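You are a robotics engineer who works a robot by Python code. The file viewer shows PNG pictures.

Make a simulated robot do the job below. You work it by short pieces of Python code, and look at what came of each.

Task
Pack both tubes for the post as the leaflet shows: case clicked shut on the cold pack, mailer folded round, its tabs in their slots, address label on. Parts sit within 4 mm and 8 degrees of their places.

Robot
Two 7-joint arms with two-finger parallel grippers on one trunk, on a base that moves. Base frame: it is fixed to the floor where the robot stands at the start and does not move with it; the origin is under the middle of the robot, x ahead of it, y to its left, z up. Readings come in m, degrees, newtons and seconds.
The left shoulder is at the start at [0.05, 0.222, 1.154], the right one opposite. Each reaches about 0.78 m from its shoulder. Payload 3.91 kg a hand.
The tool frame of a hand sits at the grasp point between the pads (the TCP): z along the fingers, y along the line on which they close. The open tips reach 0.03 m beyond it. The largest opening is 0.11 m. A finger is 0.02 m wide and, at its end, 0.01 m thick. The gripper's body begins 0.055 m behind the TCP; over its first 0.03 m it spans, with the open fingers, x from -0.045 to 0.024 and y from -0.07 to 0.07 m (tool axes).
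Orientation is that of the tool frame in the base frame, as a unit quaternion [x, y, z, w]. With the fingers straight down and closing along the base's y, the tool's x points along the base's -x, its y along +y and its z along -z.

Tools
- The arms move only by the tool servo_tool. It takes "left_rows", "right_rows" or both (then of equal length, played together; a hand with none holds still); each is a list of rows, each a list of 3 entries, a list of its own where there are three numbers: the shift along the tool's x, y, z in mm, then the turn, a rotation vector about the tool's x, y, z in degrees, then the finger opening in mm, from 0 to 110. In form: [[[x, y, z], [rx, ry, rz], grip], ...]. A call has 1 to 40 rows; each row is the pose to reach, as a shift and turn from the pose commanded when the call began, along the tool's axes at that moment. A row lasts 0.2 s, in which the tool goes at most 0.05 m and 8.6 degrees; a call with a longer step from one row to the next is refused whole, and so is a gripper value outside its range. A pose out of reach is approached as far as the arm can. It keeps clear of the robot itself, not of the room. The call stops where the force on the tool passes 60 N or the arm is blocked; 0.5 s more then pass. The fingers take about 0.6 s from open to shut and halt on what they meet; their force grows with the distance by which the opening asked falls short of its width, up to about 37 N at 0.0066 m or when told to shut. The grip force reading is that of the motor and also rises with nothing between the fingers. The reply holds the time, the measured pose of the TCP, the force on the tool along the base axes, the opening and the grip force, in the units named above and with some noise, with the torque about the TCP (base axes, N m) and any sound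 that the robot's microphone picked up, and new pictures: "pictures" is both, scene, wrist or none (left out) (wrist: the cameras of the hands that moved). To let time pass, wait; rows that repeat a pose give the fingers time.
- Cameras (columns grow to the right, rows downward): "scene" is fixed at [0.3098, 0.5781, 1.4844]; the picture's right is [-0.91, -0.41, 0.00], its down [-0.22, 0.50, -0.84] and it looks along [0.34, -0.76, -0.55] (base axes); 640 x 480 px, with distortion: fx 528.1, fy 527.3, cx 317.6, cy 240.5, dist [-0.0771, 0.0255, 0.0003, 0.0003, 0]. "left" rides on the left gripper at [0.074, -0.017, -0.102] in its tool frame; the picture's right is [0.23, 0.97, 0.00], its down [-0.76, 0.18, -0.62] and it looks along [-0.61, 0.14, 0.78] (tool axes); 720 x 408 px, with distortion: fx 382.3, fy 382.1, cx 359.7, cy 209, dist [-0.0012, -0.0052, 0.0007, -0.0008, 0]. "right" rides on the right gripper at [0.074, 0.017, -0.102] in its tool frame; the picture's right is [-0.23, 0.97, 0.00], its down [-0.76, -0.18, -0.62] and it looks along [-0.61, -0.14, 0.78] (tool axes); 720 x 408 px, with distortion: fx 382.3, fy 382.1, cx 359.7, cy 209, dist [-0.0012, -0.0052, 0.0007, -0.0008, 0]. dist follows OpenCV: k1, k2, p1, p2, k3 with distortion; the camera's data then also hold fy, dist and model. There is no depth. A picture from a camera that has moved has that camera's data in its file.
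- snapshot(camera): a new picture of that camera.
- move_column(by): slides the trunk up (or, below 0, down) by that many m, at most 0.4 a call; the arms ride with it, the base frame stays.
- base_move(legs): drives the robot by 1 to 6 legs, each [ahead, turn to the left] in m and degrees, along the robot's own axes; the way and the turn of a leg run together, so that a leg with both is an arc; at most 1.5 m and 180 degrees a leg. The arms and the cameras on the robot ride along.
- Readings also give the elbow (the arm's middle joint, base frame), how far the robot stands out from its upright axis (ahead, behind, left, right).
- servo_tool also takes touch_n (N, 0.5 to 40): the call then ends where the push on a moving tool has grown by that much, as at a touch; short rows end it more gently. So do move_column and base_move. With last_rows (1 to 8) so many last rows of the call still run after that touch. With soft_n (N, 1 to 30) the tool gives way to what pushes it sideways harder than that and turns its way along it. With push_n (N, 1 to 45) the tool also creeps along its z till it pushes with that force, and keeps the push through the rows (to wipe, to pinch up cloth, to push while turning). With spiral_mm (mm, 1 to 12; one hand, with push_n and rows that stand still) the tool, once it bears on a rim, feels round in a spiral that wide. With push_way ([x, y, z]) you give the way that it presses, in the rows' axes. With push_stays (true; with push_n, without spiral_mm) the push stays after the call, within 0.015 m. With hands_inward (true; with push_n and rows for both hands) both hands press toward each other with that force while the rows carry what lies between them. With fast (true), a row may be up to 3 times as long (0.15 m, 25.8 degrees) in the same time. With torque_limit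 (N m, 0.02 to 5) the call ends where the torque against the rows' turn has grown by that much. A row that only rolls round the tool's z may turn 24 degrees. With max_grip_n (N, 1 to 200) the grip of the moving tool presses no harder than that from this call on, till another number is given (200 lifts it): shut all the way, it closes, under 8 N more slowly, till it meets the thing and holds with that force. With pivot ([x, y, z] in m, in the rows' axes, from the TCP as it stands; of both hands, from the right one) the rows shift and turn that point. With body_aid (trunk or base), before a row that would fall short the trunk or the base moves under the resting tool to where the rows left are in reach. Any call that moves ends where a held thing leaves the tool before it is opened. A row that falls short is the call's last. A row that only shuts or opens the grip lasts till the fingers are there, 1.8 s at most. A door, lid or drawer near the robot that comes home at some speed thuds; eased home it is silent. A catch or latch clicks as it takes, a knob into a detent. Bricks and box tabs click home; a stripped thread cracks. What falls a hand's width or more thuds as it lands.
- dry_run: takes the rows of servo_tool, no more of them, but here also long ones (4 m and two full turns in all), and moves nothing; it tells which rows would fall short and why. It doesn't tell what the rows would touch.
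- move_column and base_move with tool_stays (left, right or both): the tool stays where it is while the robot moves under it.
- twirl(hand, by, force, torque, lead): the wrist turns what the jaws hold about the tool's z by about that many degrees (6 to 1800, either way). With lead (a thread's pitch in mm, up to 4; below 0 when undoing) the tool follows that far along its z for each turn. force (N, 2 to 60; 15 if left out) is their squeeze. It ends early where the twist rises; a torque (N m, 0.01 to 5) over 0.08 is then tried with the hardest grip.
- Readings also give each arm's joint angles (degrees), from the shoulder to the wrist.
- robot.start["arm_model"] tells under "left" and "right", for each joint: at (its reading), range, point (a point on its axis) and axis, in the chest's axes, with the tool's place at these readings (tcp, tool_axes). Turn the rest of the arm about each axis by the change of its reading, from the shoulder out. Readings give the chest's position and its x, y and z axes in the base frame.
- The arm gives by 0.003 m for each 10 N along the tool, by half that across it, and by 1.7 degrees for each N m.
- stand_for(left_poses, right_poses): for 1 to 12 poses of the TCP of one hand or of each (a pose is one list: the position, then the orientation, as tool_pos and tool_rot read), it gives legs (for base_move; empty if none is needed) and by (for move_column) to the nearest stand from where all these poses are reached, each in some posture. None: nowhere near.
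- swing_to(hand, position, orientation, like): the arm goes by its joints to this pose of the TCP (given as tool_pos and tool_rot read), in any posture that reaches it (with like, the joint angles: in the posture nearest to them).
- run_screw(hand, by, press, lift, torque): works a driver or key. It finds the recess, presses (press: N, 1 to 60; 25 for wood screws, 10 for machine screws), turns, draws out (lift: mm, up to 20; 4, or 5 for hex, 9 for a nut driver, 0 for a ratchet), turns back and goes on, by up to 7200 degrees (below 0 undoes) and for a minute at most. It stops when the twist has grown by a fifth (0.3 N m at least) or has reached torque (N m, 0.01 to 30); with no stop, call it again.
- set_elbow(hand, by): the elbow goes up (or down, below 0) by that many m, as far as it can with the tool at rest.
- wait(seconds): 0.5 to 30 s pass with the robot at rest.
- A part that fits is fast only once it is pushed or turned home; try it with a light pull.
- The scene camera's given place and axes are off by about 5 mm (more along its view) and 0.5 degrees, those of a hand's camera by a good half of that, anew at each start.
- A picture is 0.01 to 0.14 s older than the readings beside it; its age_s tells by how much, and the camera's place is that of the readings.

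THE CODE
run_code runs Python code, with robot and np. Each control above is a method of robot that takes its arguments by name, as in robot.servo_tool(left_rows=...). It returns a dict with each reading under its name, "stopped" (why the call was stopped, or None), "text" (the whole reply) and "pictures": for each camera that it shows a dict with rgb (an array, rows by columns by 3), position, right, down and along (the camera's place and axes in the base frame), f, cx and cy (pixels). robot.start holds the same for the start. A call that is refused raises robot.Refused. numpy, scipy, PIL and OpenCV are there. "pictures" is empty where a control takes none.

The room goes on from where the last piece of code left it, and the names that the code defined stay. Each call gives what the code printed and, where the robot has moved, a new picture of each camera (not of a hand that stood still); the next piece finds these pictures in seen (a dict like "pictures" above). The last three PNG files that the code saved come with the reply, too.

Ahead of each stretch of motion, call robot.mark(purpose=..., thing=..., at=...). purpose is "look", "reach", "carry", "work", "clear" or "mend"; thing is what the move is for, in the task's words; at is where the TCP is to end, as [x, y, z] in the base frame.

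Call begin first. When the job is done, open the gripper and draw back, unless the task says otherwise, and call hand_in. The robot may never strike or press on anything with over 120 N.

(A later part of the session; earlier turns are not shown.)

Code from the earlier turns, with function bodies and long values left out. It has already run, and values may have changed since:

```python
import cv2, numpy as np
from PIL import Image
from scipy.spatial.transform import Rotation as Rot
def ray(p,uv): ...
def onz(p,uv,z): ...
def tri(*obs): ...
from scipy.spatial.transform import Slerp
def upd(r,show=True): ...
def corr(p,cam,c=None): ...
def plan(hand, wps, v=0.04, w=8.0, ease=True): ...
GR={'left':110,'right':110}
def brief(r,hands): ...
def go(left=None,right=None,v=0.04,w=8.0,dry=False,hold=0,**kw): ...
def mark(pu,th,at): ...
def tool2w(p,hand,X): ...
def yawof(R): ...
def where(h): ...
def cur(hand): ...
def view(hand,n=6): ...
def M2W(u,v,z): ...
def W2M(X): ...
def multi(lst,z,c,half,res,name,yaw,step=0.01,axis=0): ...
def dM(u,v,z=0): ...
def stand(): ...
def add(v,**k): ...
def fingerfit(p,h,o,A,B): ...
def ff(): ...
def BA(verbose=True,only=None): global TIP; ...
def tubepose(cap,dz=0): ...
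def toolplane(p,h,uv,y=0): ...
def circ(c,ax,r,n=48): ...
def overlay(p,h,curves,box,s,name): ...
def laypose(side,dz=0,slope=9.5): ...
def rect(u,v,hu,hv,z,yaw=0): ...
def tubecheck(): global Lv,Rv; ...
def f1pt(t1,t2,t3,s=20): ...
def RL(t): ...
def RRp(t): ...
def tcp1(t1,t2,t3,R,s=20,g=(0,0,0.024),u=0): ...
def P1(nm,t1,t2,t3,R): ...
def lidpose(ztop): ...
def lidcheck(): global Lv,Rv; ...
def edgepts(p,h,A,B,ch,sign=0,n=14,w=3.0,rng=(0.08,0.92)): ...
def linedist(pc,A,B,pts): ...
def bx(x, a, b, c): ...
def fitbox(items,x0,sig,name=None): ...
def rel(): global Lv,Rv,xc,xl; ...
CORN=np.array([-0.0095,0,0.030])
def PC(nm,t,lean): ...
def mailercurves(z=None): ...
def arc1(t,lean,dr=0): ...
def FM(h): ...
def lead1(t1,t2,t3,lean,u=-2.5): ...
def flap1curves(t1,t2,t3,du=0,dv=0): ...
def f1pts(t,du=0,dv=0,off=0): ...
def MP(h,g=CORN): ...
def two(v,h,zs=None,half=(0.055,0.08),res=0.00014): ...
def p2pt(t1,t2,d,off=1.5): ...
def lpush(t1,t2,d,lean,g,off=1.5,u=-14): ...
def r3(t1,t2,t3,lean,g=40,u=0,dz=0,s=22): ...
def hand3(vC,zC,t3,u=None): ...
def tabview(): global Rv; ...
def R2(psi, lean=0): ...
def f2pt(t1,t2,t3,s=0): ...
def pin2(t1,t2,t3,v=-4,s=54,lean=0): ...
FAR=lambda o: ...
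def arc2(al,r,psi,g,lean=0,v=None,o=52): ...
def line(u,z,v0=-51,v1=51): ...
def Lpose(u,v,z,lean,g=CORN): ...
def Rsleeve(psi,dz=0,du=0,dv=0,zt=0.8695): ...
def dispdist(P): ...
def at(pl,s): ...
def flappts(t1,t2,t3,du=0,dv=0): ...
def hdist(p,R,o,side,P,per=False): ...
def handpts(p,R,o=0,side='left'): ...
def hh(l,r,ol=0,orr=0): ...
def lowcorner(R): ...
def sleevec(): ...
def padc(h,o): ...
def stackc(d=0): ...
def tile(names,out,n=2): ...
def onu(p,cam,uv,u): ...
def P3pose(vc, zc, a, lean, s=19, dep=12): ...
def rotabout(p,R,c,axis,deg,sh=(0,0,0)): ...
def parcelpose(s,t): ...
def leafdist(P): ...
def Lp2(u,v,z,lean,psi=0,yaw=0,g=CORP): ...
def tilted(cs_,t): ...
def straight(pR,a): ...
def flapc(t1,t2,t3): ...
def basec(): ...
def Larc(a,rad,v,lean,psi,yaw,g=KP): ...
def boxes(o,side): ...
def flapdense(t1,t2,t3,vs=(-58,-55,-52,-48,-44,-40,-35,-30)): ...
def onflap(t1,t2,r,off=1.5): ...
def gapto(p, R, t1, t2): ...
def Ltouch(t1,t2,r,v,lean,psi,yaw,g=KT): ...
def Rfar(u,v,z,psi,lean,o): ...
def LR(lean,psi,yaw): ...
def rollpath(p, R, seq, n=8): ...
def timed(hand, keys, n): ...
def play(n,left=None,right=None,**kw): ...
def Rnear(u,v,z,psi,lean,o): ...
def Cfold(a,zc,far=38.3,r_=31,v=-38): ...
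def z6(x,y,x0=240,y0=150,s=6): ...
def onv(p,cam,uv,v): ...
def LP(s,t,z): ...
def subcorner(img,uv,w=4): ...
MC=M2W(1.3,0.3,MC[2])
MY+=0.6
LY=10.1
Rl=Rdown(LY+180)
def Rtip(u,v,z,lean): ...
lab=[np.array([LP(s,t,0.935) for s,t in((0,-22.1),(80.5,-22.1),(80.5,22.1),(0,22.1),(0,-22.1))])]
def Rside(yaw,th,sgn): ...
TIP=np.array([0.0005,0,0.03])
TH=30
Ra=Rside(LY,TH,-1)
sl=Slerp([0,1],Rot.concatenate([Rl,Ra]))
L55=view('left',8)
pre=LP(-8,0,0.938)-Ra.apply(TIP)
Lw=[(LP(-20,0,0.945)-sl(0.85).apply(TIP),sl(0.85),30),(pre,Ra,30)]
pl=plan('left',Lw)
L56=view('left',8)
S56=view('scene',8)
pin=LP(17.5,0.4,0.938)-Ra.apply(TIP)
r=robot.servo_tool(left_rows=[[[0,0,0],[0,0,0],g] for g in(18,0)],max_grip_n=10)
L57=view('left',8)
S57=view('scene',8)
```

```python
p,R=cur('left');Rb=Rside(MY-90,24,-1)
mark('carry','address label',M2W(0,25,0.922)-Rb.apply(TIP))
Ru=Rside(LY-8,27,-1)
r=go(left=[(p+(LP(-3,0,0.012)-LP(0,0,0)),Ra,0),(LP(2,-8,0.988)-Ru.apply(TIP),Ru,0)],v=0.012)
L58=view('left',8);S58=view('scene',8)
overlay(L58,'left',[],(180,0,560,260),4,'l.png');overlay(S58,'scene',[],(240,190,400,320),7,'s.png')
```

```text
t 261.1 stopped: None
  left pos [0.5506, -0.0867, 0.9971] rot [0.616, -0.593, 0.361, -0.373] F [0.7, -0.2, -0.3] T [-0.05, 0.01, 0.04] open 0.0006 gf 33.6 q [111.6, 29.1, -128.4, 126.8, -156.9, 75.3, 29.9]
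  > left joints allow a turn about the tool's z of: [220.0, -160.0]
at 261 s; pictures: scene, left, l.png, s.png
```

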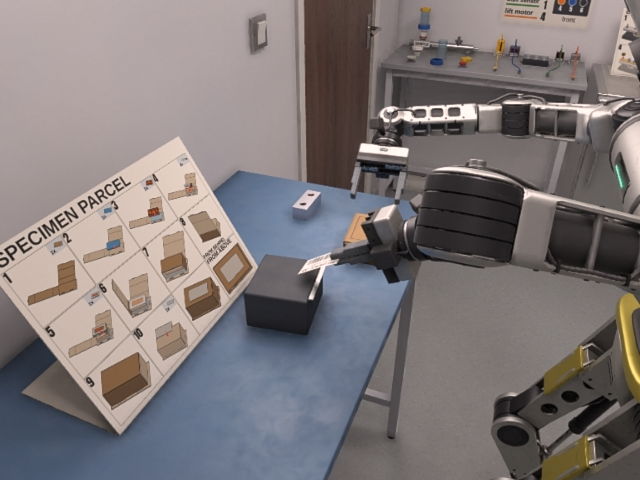

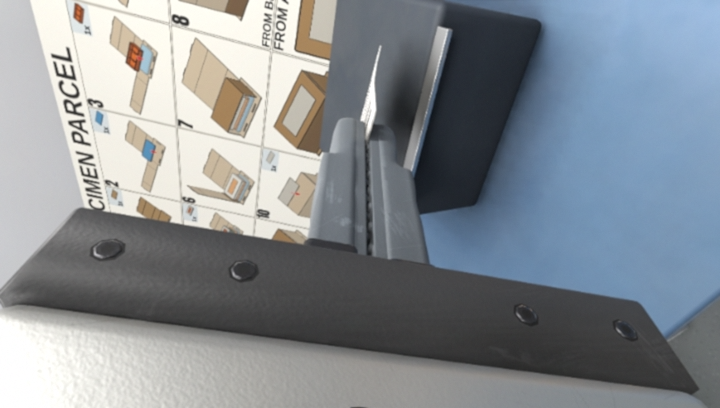

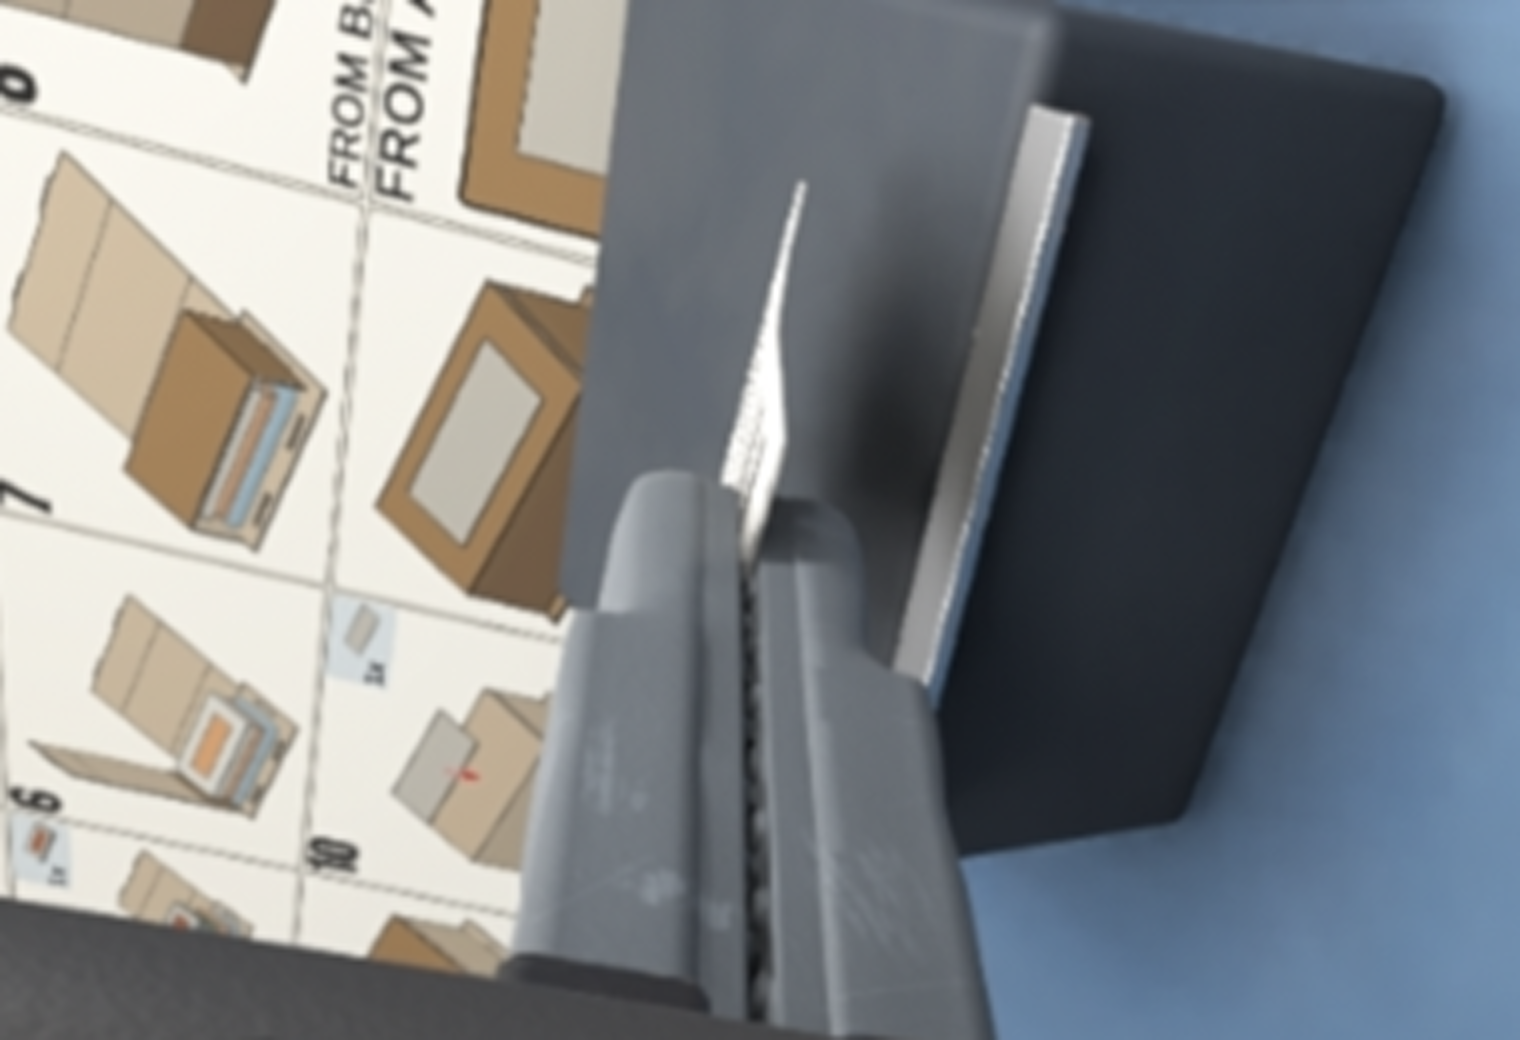

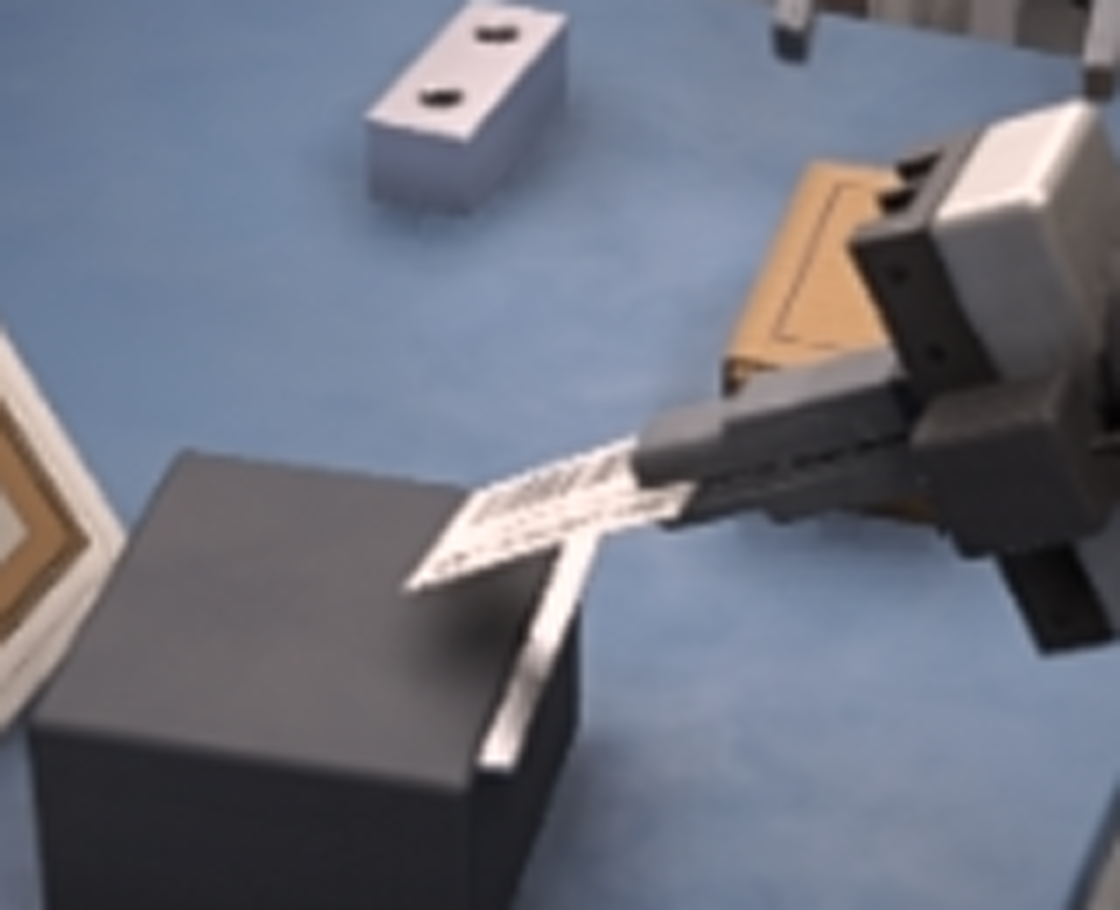

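```python
Rb=Rside(MY-90,30,-1);Rm=Rside(-38,28,-1)
Lw=[(M2W(-8,125,0.985)-Rm.apply(TIP),Rm,0),(M2W(0,25,0.968)-Rside(MY-86,30,-1).apply(TIP),Rside(MY-86,30,-1),0),(M2W(0,14,0.958)-Rb.apply(TIP),Rb,0)]
pl=plan('left',Lw);print([float(dispdist(handpts(*at(pl,s)))) for s in np.linspace(0,1,8)])
r=go(left=Lw,v=0.025,w=7)
R59=view('right',8);L59=view('left',8);S59=view('scene',8)
fr=[rect(0,0,25.4,44.2,0.908)]
overlay(L59,'left',fr,(180,0,620,260),3,'l.png');overlay(R59,'right',fr,(240,0,500,200),6,'r.png');overlay(S59,'scene',fr,(300,170,440,290),7,'s.png')
print(MP('left',TIP))
```

```text
[37.7, 38.4, 45.7, 66.9, 51.3, 28.7, 33.0, 29.6]
t 264.5 stopped: None
  left pos [0.5874, -0.2705, 0.9728] rot [-0.063, 0.865, -0.497, 0.033] F [-0.3, -0.1, -0.2] T [-0.01, 0.0, -0.02] open 0.0006 gf 33.9 q [109.8, 6.8, -141.8, 79.0, -137.0, -31.4, -27.0]
  > left joints allow a turn about the tool's z of: [160.0, -200.0]
[ -1.5  13.9 957. ]
at 264 s; pictures: scene, left, l.png, r.png, s.png
```

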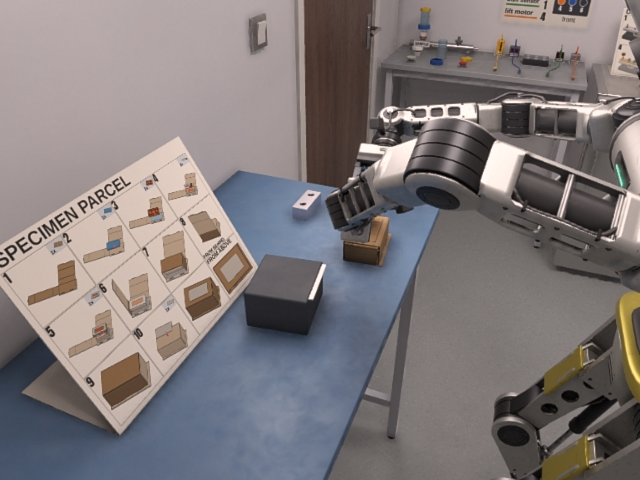

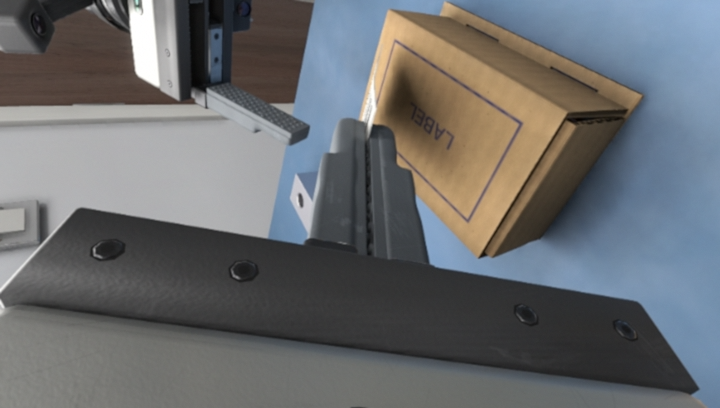

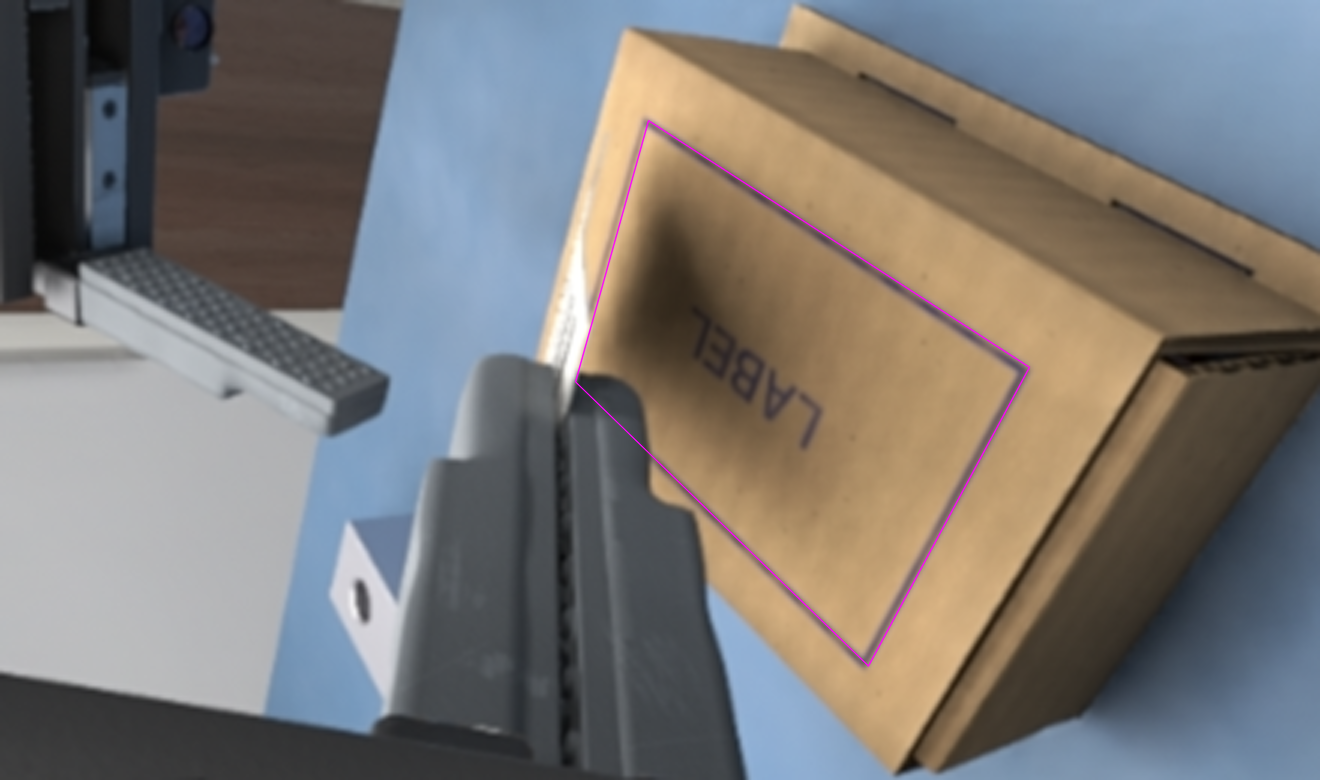

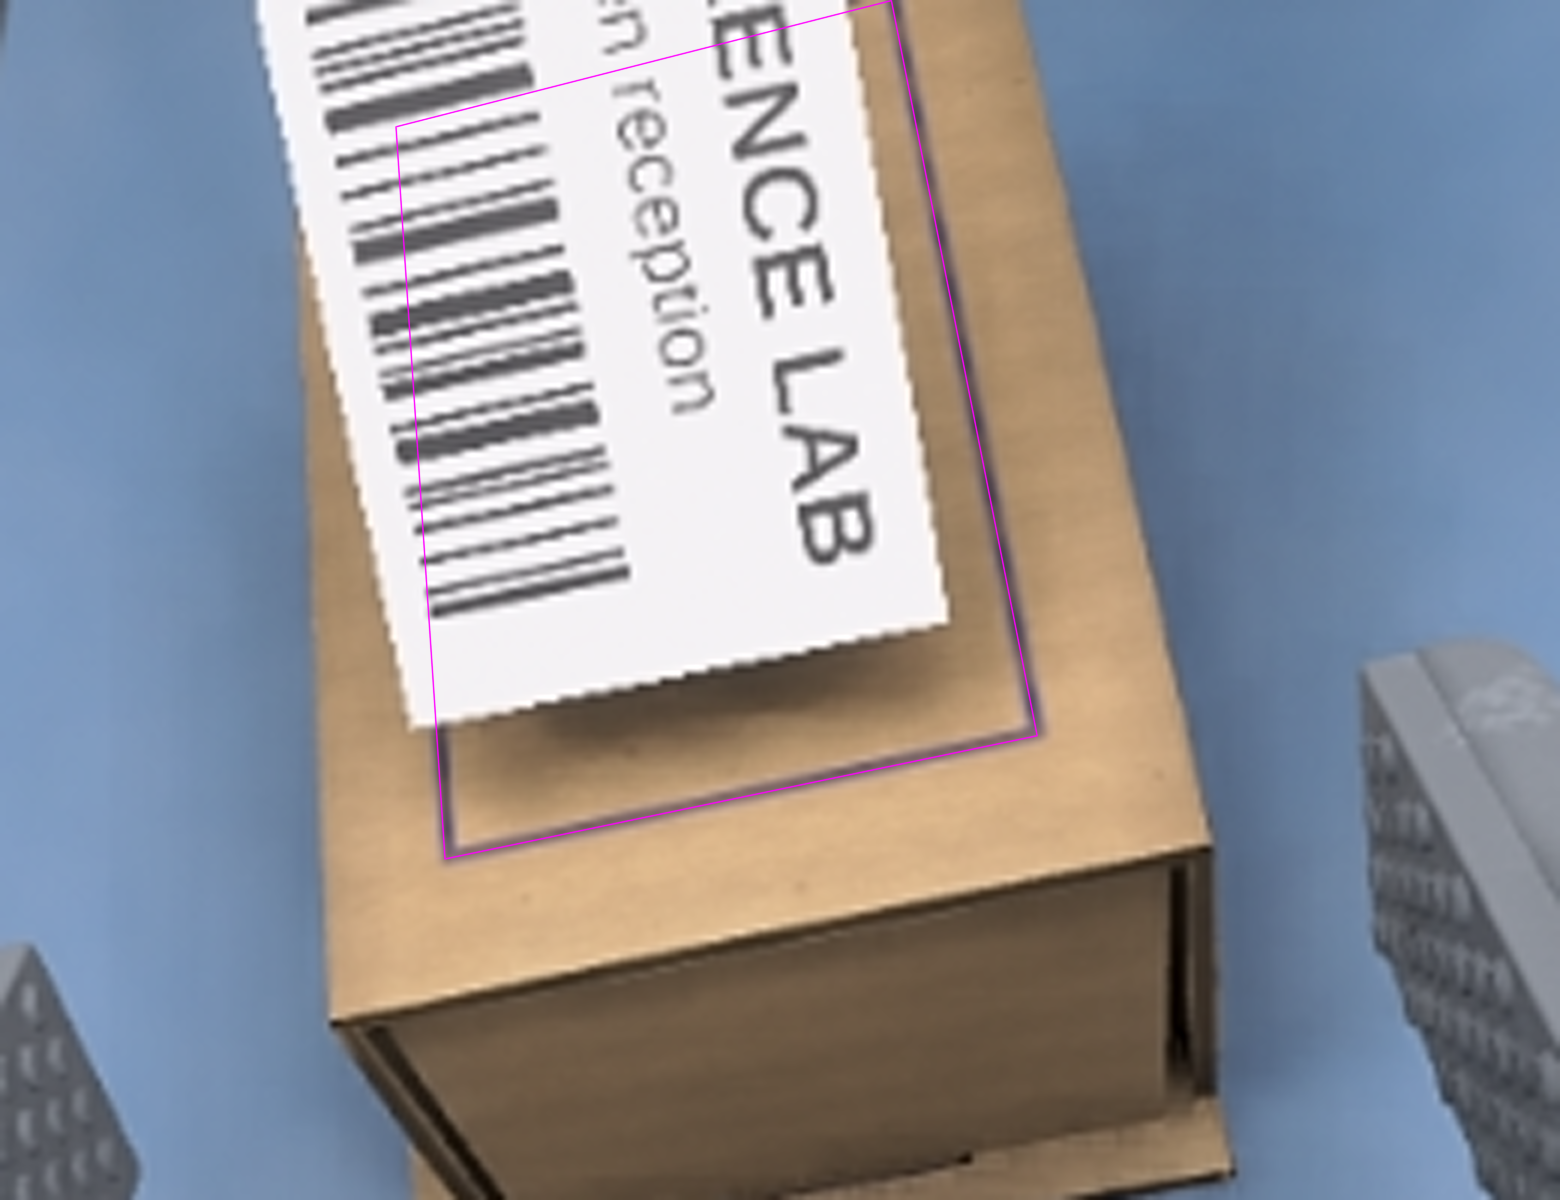

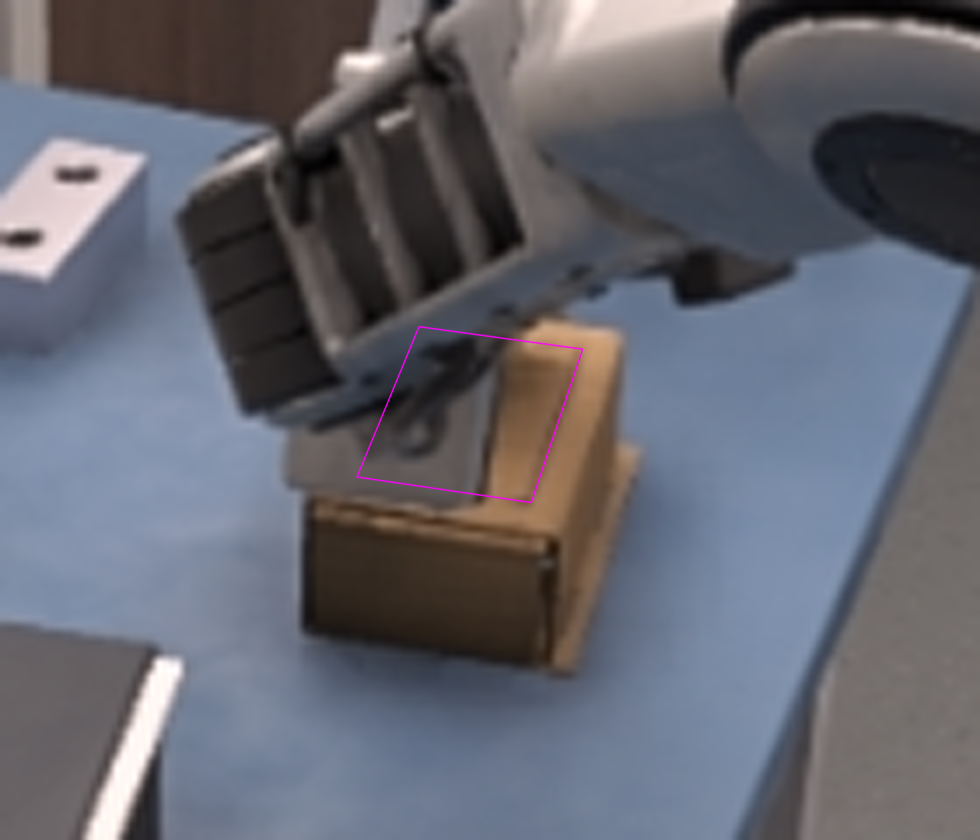

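```python
cr,cl=corr(R59,'right'),corr(L59,'left')
a=subcorner(R59['rgb'],z6(413,730,240,0),3);b=subcorner(R59['rgb'],z6(950,622,240,0),3)
X,e=tri((cr,a),(cl,z6(607,135,180,0,3)));print(W2M(X),e)
for z in(0.918,0.921,0.924): print(z,W2M(onz(cr,a,z)),W2M(onz(cr,b,z)))
p,R=cur('left')
print('far near corner in tool',R.inv().apply(X-p)*1000)
# upper ends of the side edges, on the jaws' plane
n=R.apply([0,1,0])
for uv in(z6(257,3,240,0),z6(846,3,240,0)):
    d=ray(cr,uv);o=np.array(cr['position']);Y=o+d*((p-o)@n)/(d@n);print(W2M(Y),R.inv().apply(Y-p)*1000)
d=ray(cl,z6(592,328,180,0,3));o=np.array(cl['position']);Y=o+d*((p-o)@n)/(d@n);print('held corner',R.inv().apply(Y-p)*1000)
print((Rb.inv()*R).as_rotvec(degrees=True))
```

```text
[-23.5 -39.5 919.3] [0.2, 0.2]
0.918 [-23.7 -38.4 918. ] [ 19.9 -38.9 918. ]
0.921 [-22.8 -40.8 921. ] [ 19.9 -41.3 921. ]
0.924 [-22.  -43.2 924. ] [ 19.9 -43.6 924. ]
far near corner in tool [21.9977  5.7764 95.2641]
[-23.3   5.4 952.1] [22.2227 -0.     39.9711]
[ 20.6  -3.8 946.7] [-21.7738  -0.      50.3119]
held corner [23.1959 -0.     12.4696]
[-0.2464  0.4342 -0.1226]
at 264 s; pictures: none, as the robot has not moved
```

```python
p,R=cur('left')
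r=go(left=[(p+dM(1.7,-0.4,-8.5),Rb,0)],v=0.004)
R60=view('right',8);L60=view('left',8)
fr=[rect(0,0,22.0,40.2,0.9085)]
overlay(L60,'left',fr,(280,0,560,200),5,'l.png');overlay(R60,'right',fr,(240,0,500,200),6,'r.png')
print(MP('left',TIP))
```

```text
t 265.4 stopped: None
  left pos [0.5906, -0.2698, 0.9645] rot [-0.061, 0.863, -0.499, 0.038] F [0.0, -1.1, 0.2] T [-0.01, 0.04, -0.02] open 0.0006 gf 33.5 q [108.1, 6.9, -141.4, 77.8, -137.1, -31.2, -28.4]
  > left joints allow a turn about the tool's z of: [160.0, -200.0]
[  2.1  13.7 949.5]
at 265 s; pictures: scene, left, l.png, r.png
```

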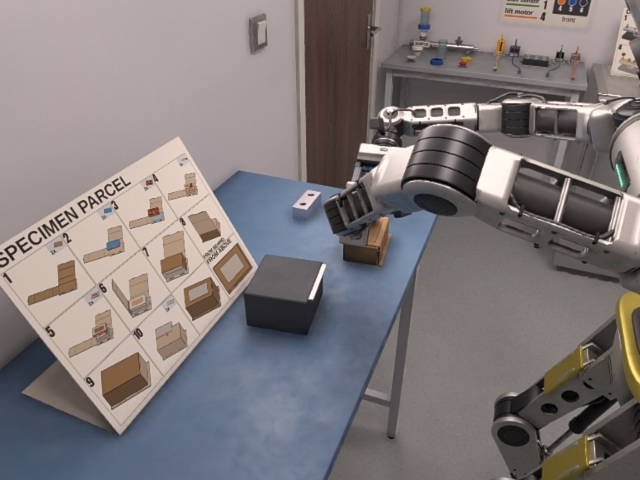

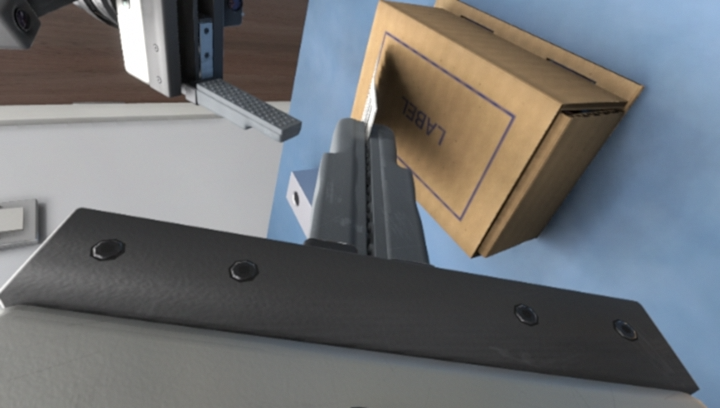

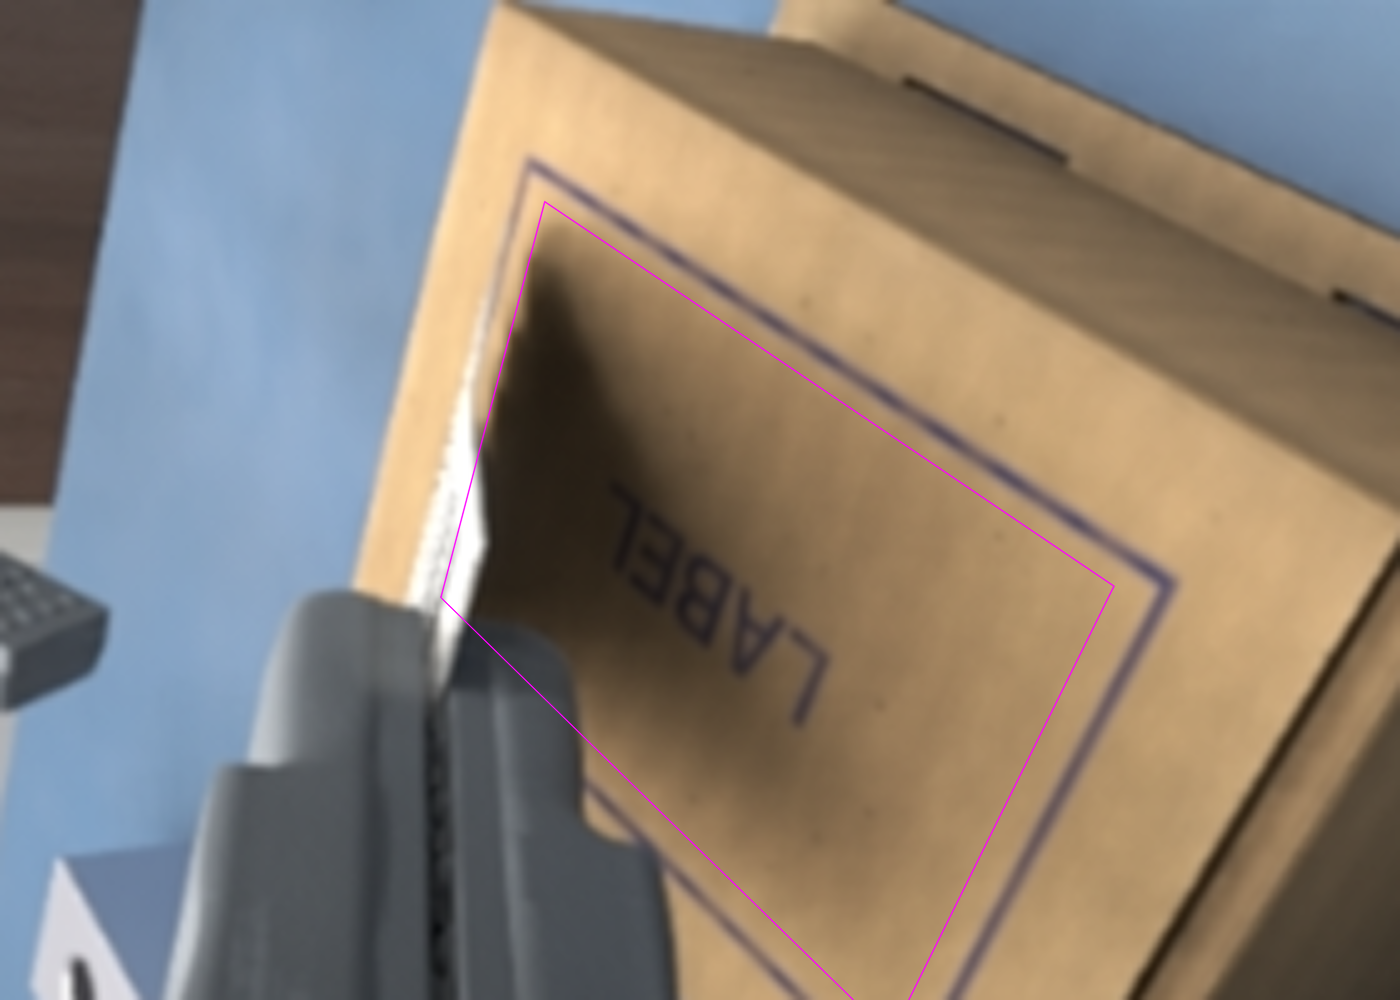

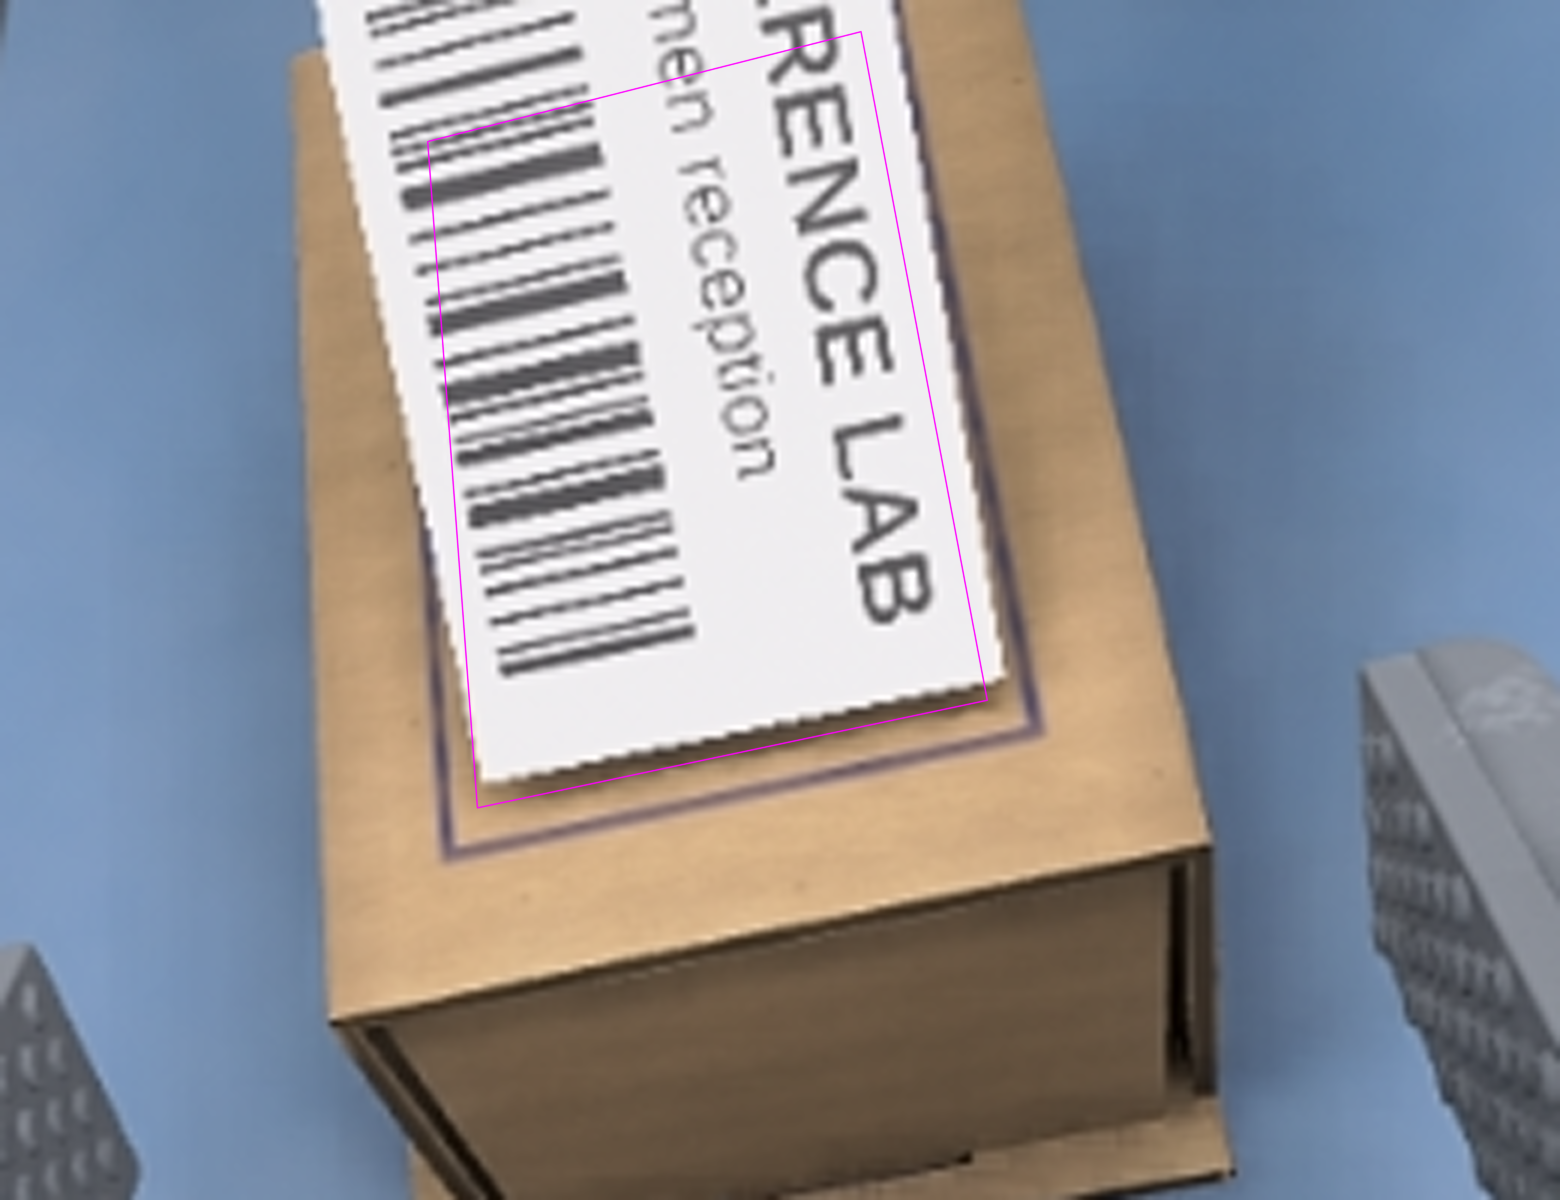

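```python
Lk=[(t,M2W(1.2,v,z)-Rb.apply(TIP),Rb,0) for t,v,z in((1.5,13.6,0.946),(3.5,19.2,0.9364),(5.5,22.5,0.9264),(8,23.8,0.9170))]
Rk=[(4,*Rtip(0,-62,0.930,-62),20),(8,*Rtip(0,-27,0.920,-62),0)]
print(hh(Lk[-1][1:3],Rk[-1][1:3]),hh(Lk[-1][1:3],Rtip(0,0,0.908,-62)))
r=play(8,left=Lk,right=Rk)
R61=view('right',8);L61=view('left',8)
overlay(L61,'left',fr,(280,0,560,220),5,'l.png');overlay(R61,'right',fr,(240,0,500,240),5,'r.png')
print(MP('left',TIP),MP('right'))
```

```text
38.3 9.4
t 267.6 stopped: None
  left pos [0.5863, -0.2604, 0.9324] rot [-0.067, 0.863, -0.499, 0.037] F [-0.2, 0.2, 2.3] T [-0.04, -0.1, 0.03] open 0.0006 gf 34.0 q [103.5, 8.1, -141.1, 76.9, -137.1, -30.4, -31.9]
  right pos [0.5996, -0.3584, 0.9422] rot [0.559, 0.65, 0.334, -0.391] F [-0.5, -0.8, 0.7] T [0.02, -0.01, 0.0] open 0.0 gf 27.4 q [66.6, 44.7, -73.7, 66.7, -42.2, 73.0, -88.7]
  > left joints allow a turn about the tool's z of: [150.0, -210.0]
  > right joints allow a turn about the tool's z of: [290.0, -90.0]
[ -0.5  24.2 917.4] [ -1.4 -26.8 919.9]
at 268 s; pictures: scene, right, left, l.png, r.png
```

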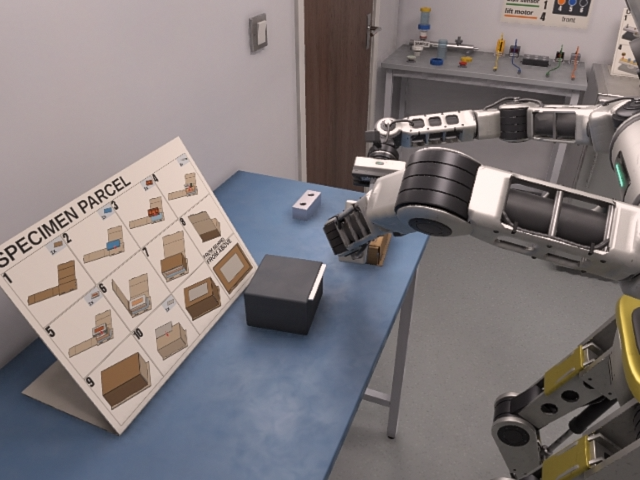

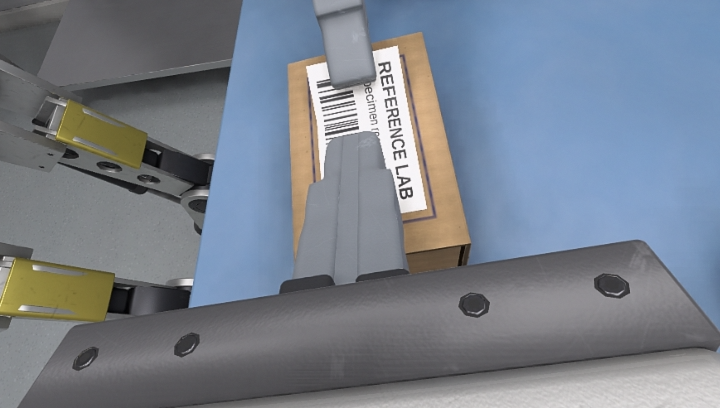

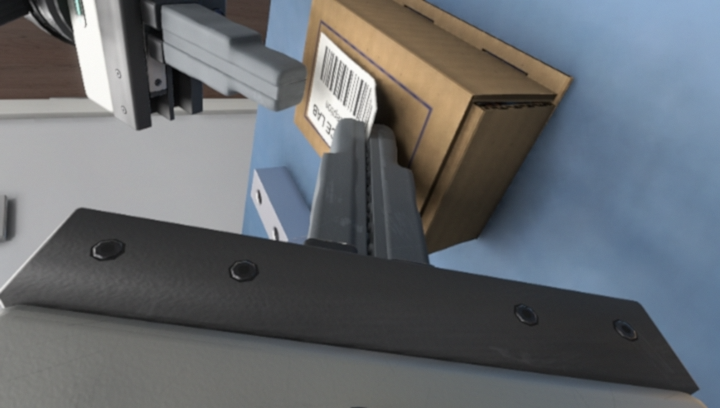

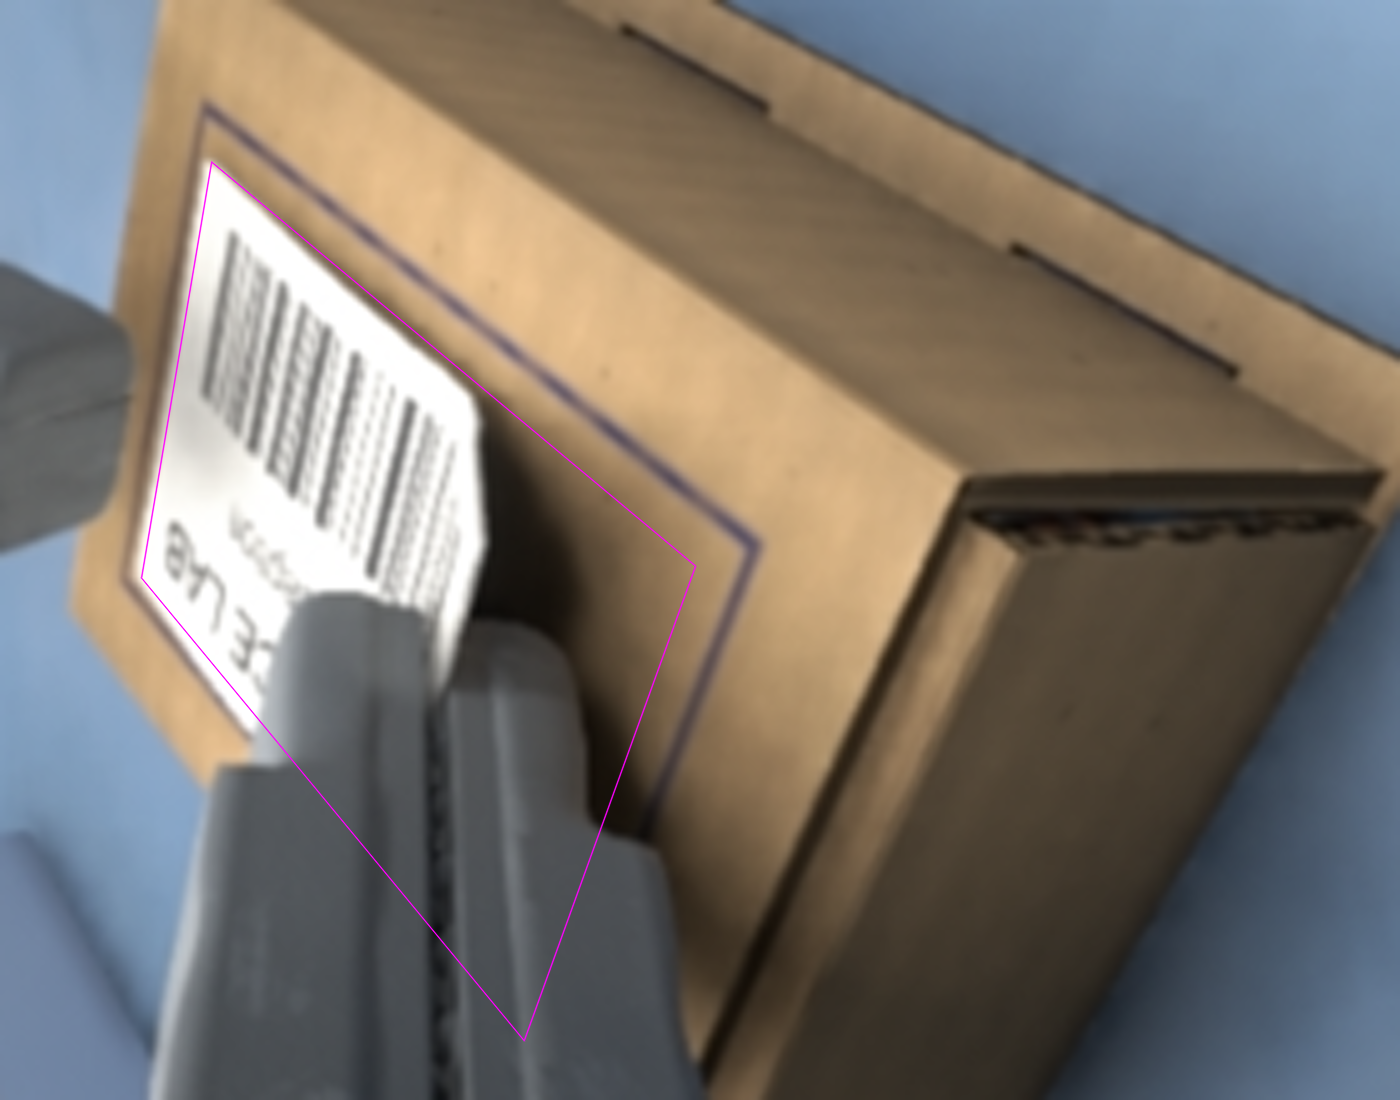

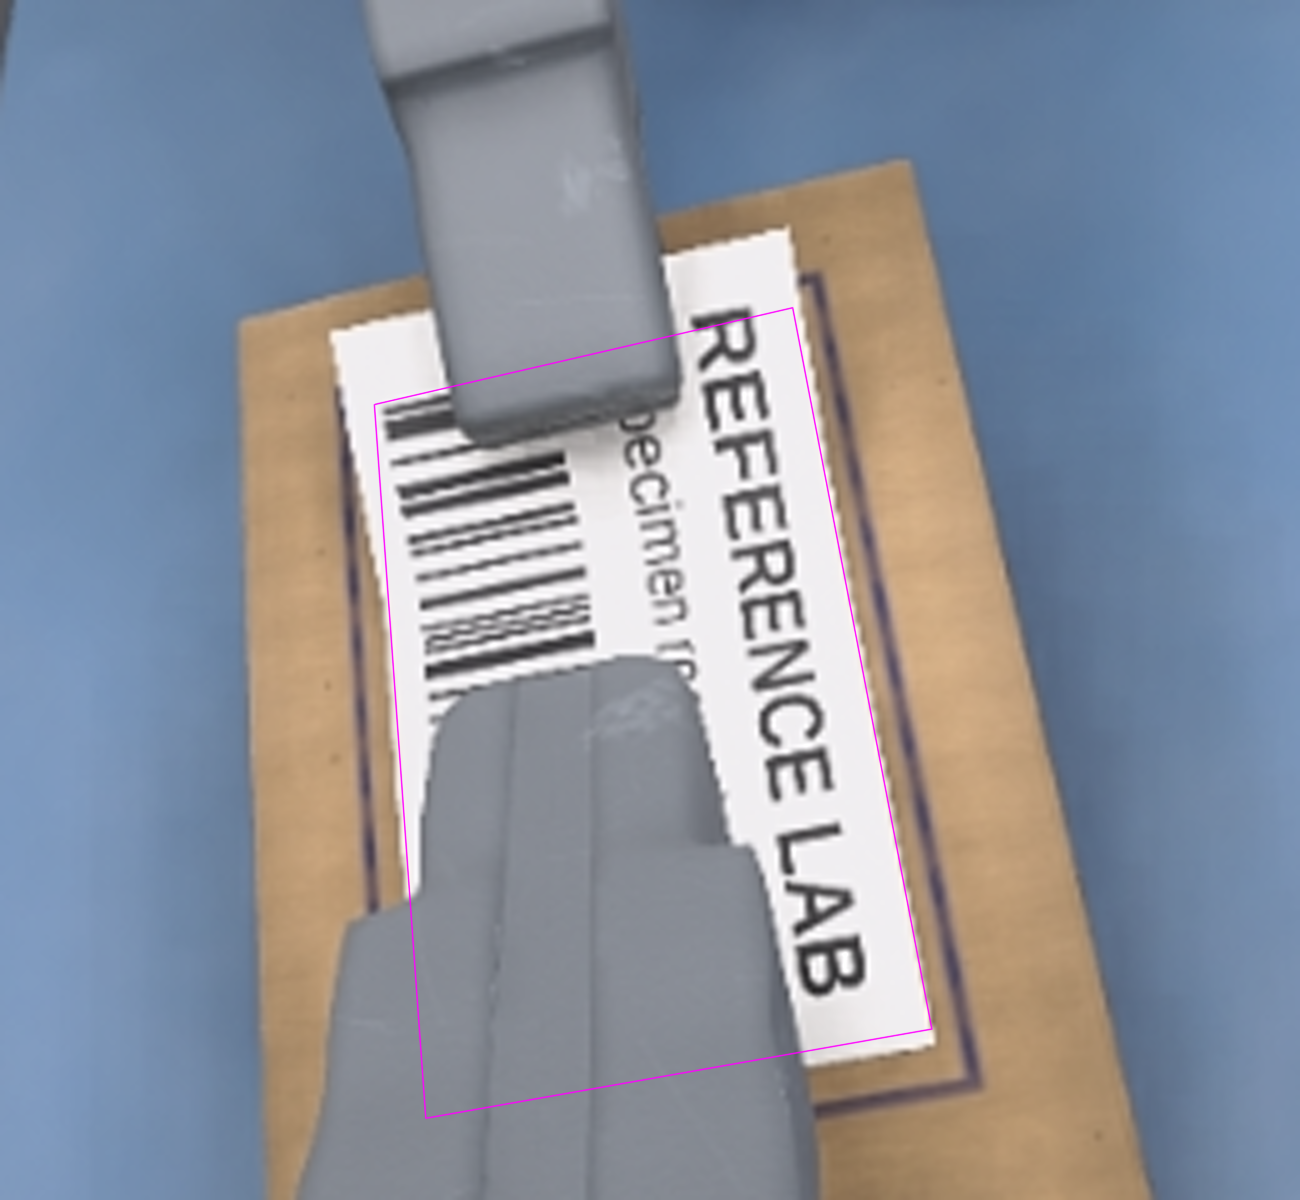

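```python
print(MC,MY,TIP,CORN,GR)
print(cur('left'),cur('right'))
```

```text
[ 0.5941 -0.3099  0.8629] 8.461551169389582 [0.0005 0.     0.03  ] [-0.0095  0.      0.03  ] {'left': 0, 'right': 0}
(array([ 0.5866, -0.2603,  0.9324]), Rotation.from_matrix(array([[-0.9882, -0.0789,  0.1315],
                            [-0.1533,  0.4932, -0.8563],
                            [ 0.0027, -0.8663, -0.4995]]))) (array([ 0.6001, -0.3583,  0.9424]), Rotation.from_matrix(array([[-0.0682,  0.9886, -0.1341],
                            [ 0.4658,  0.1504,  0.872 ],
                            [ 0.8822, -0.003 , -0.4708]])))
at 268 s; pictures: none, as the robot has not moved
```

```python
Rv=view('right');Lv=view('left');Sv=view('scene')
Image.fromarray(cv2.resize(Rv['rgb'],None,fx=2,fy=2,interpolation=cv2.INTER_CUBIC)).save('/tmp/R62.png')
Image.fromarray(cv2.resize(Lv['rgb'],None,fx=2,fy=2,interpolation=cv2.INTER_CUBIC)).save('/tmp/L62.png')
Image.fromarray(cv2.resize(Sv['rgb'],None,fx=2,fy=2,interpolation=cv2.INTER_CUBIC)).save('/tmp/S62.png')
print(MP('right'),MP('left',TIP))
```

```text
[ -1.4 -26.8 919.9] [ -0.5  24.2 917.4]
at 268 s; pictures: R62.png, L62.png, S62.png
```

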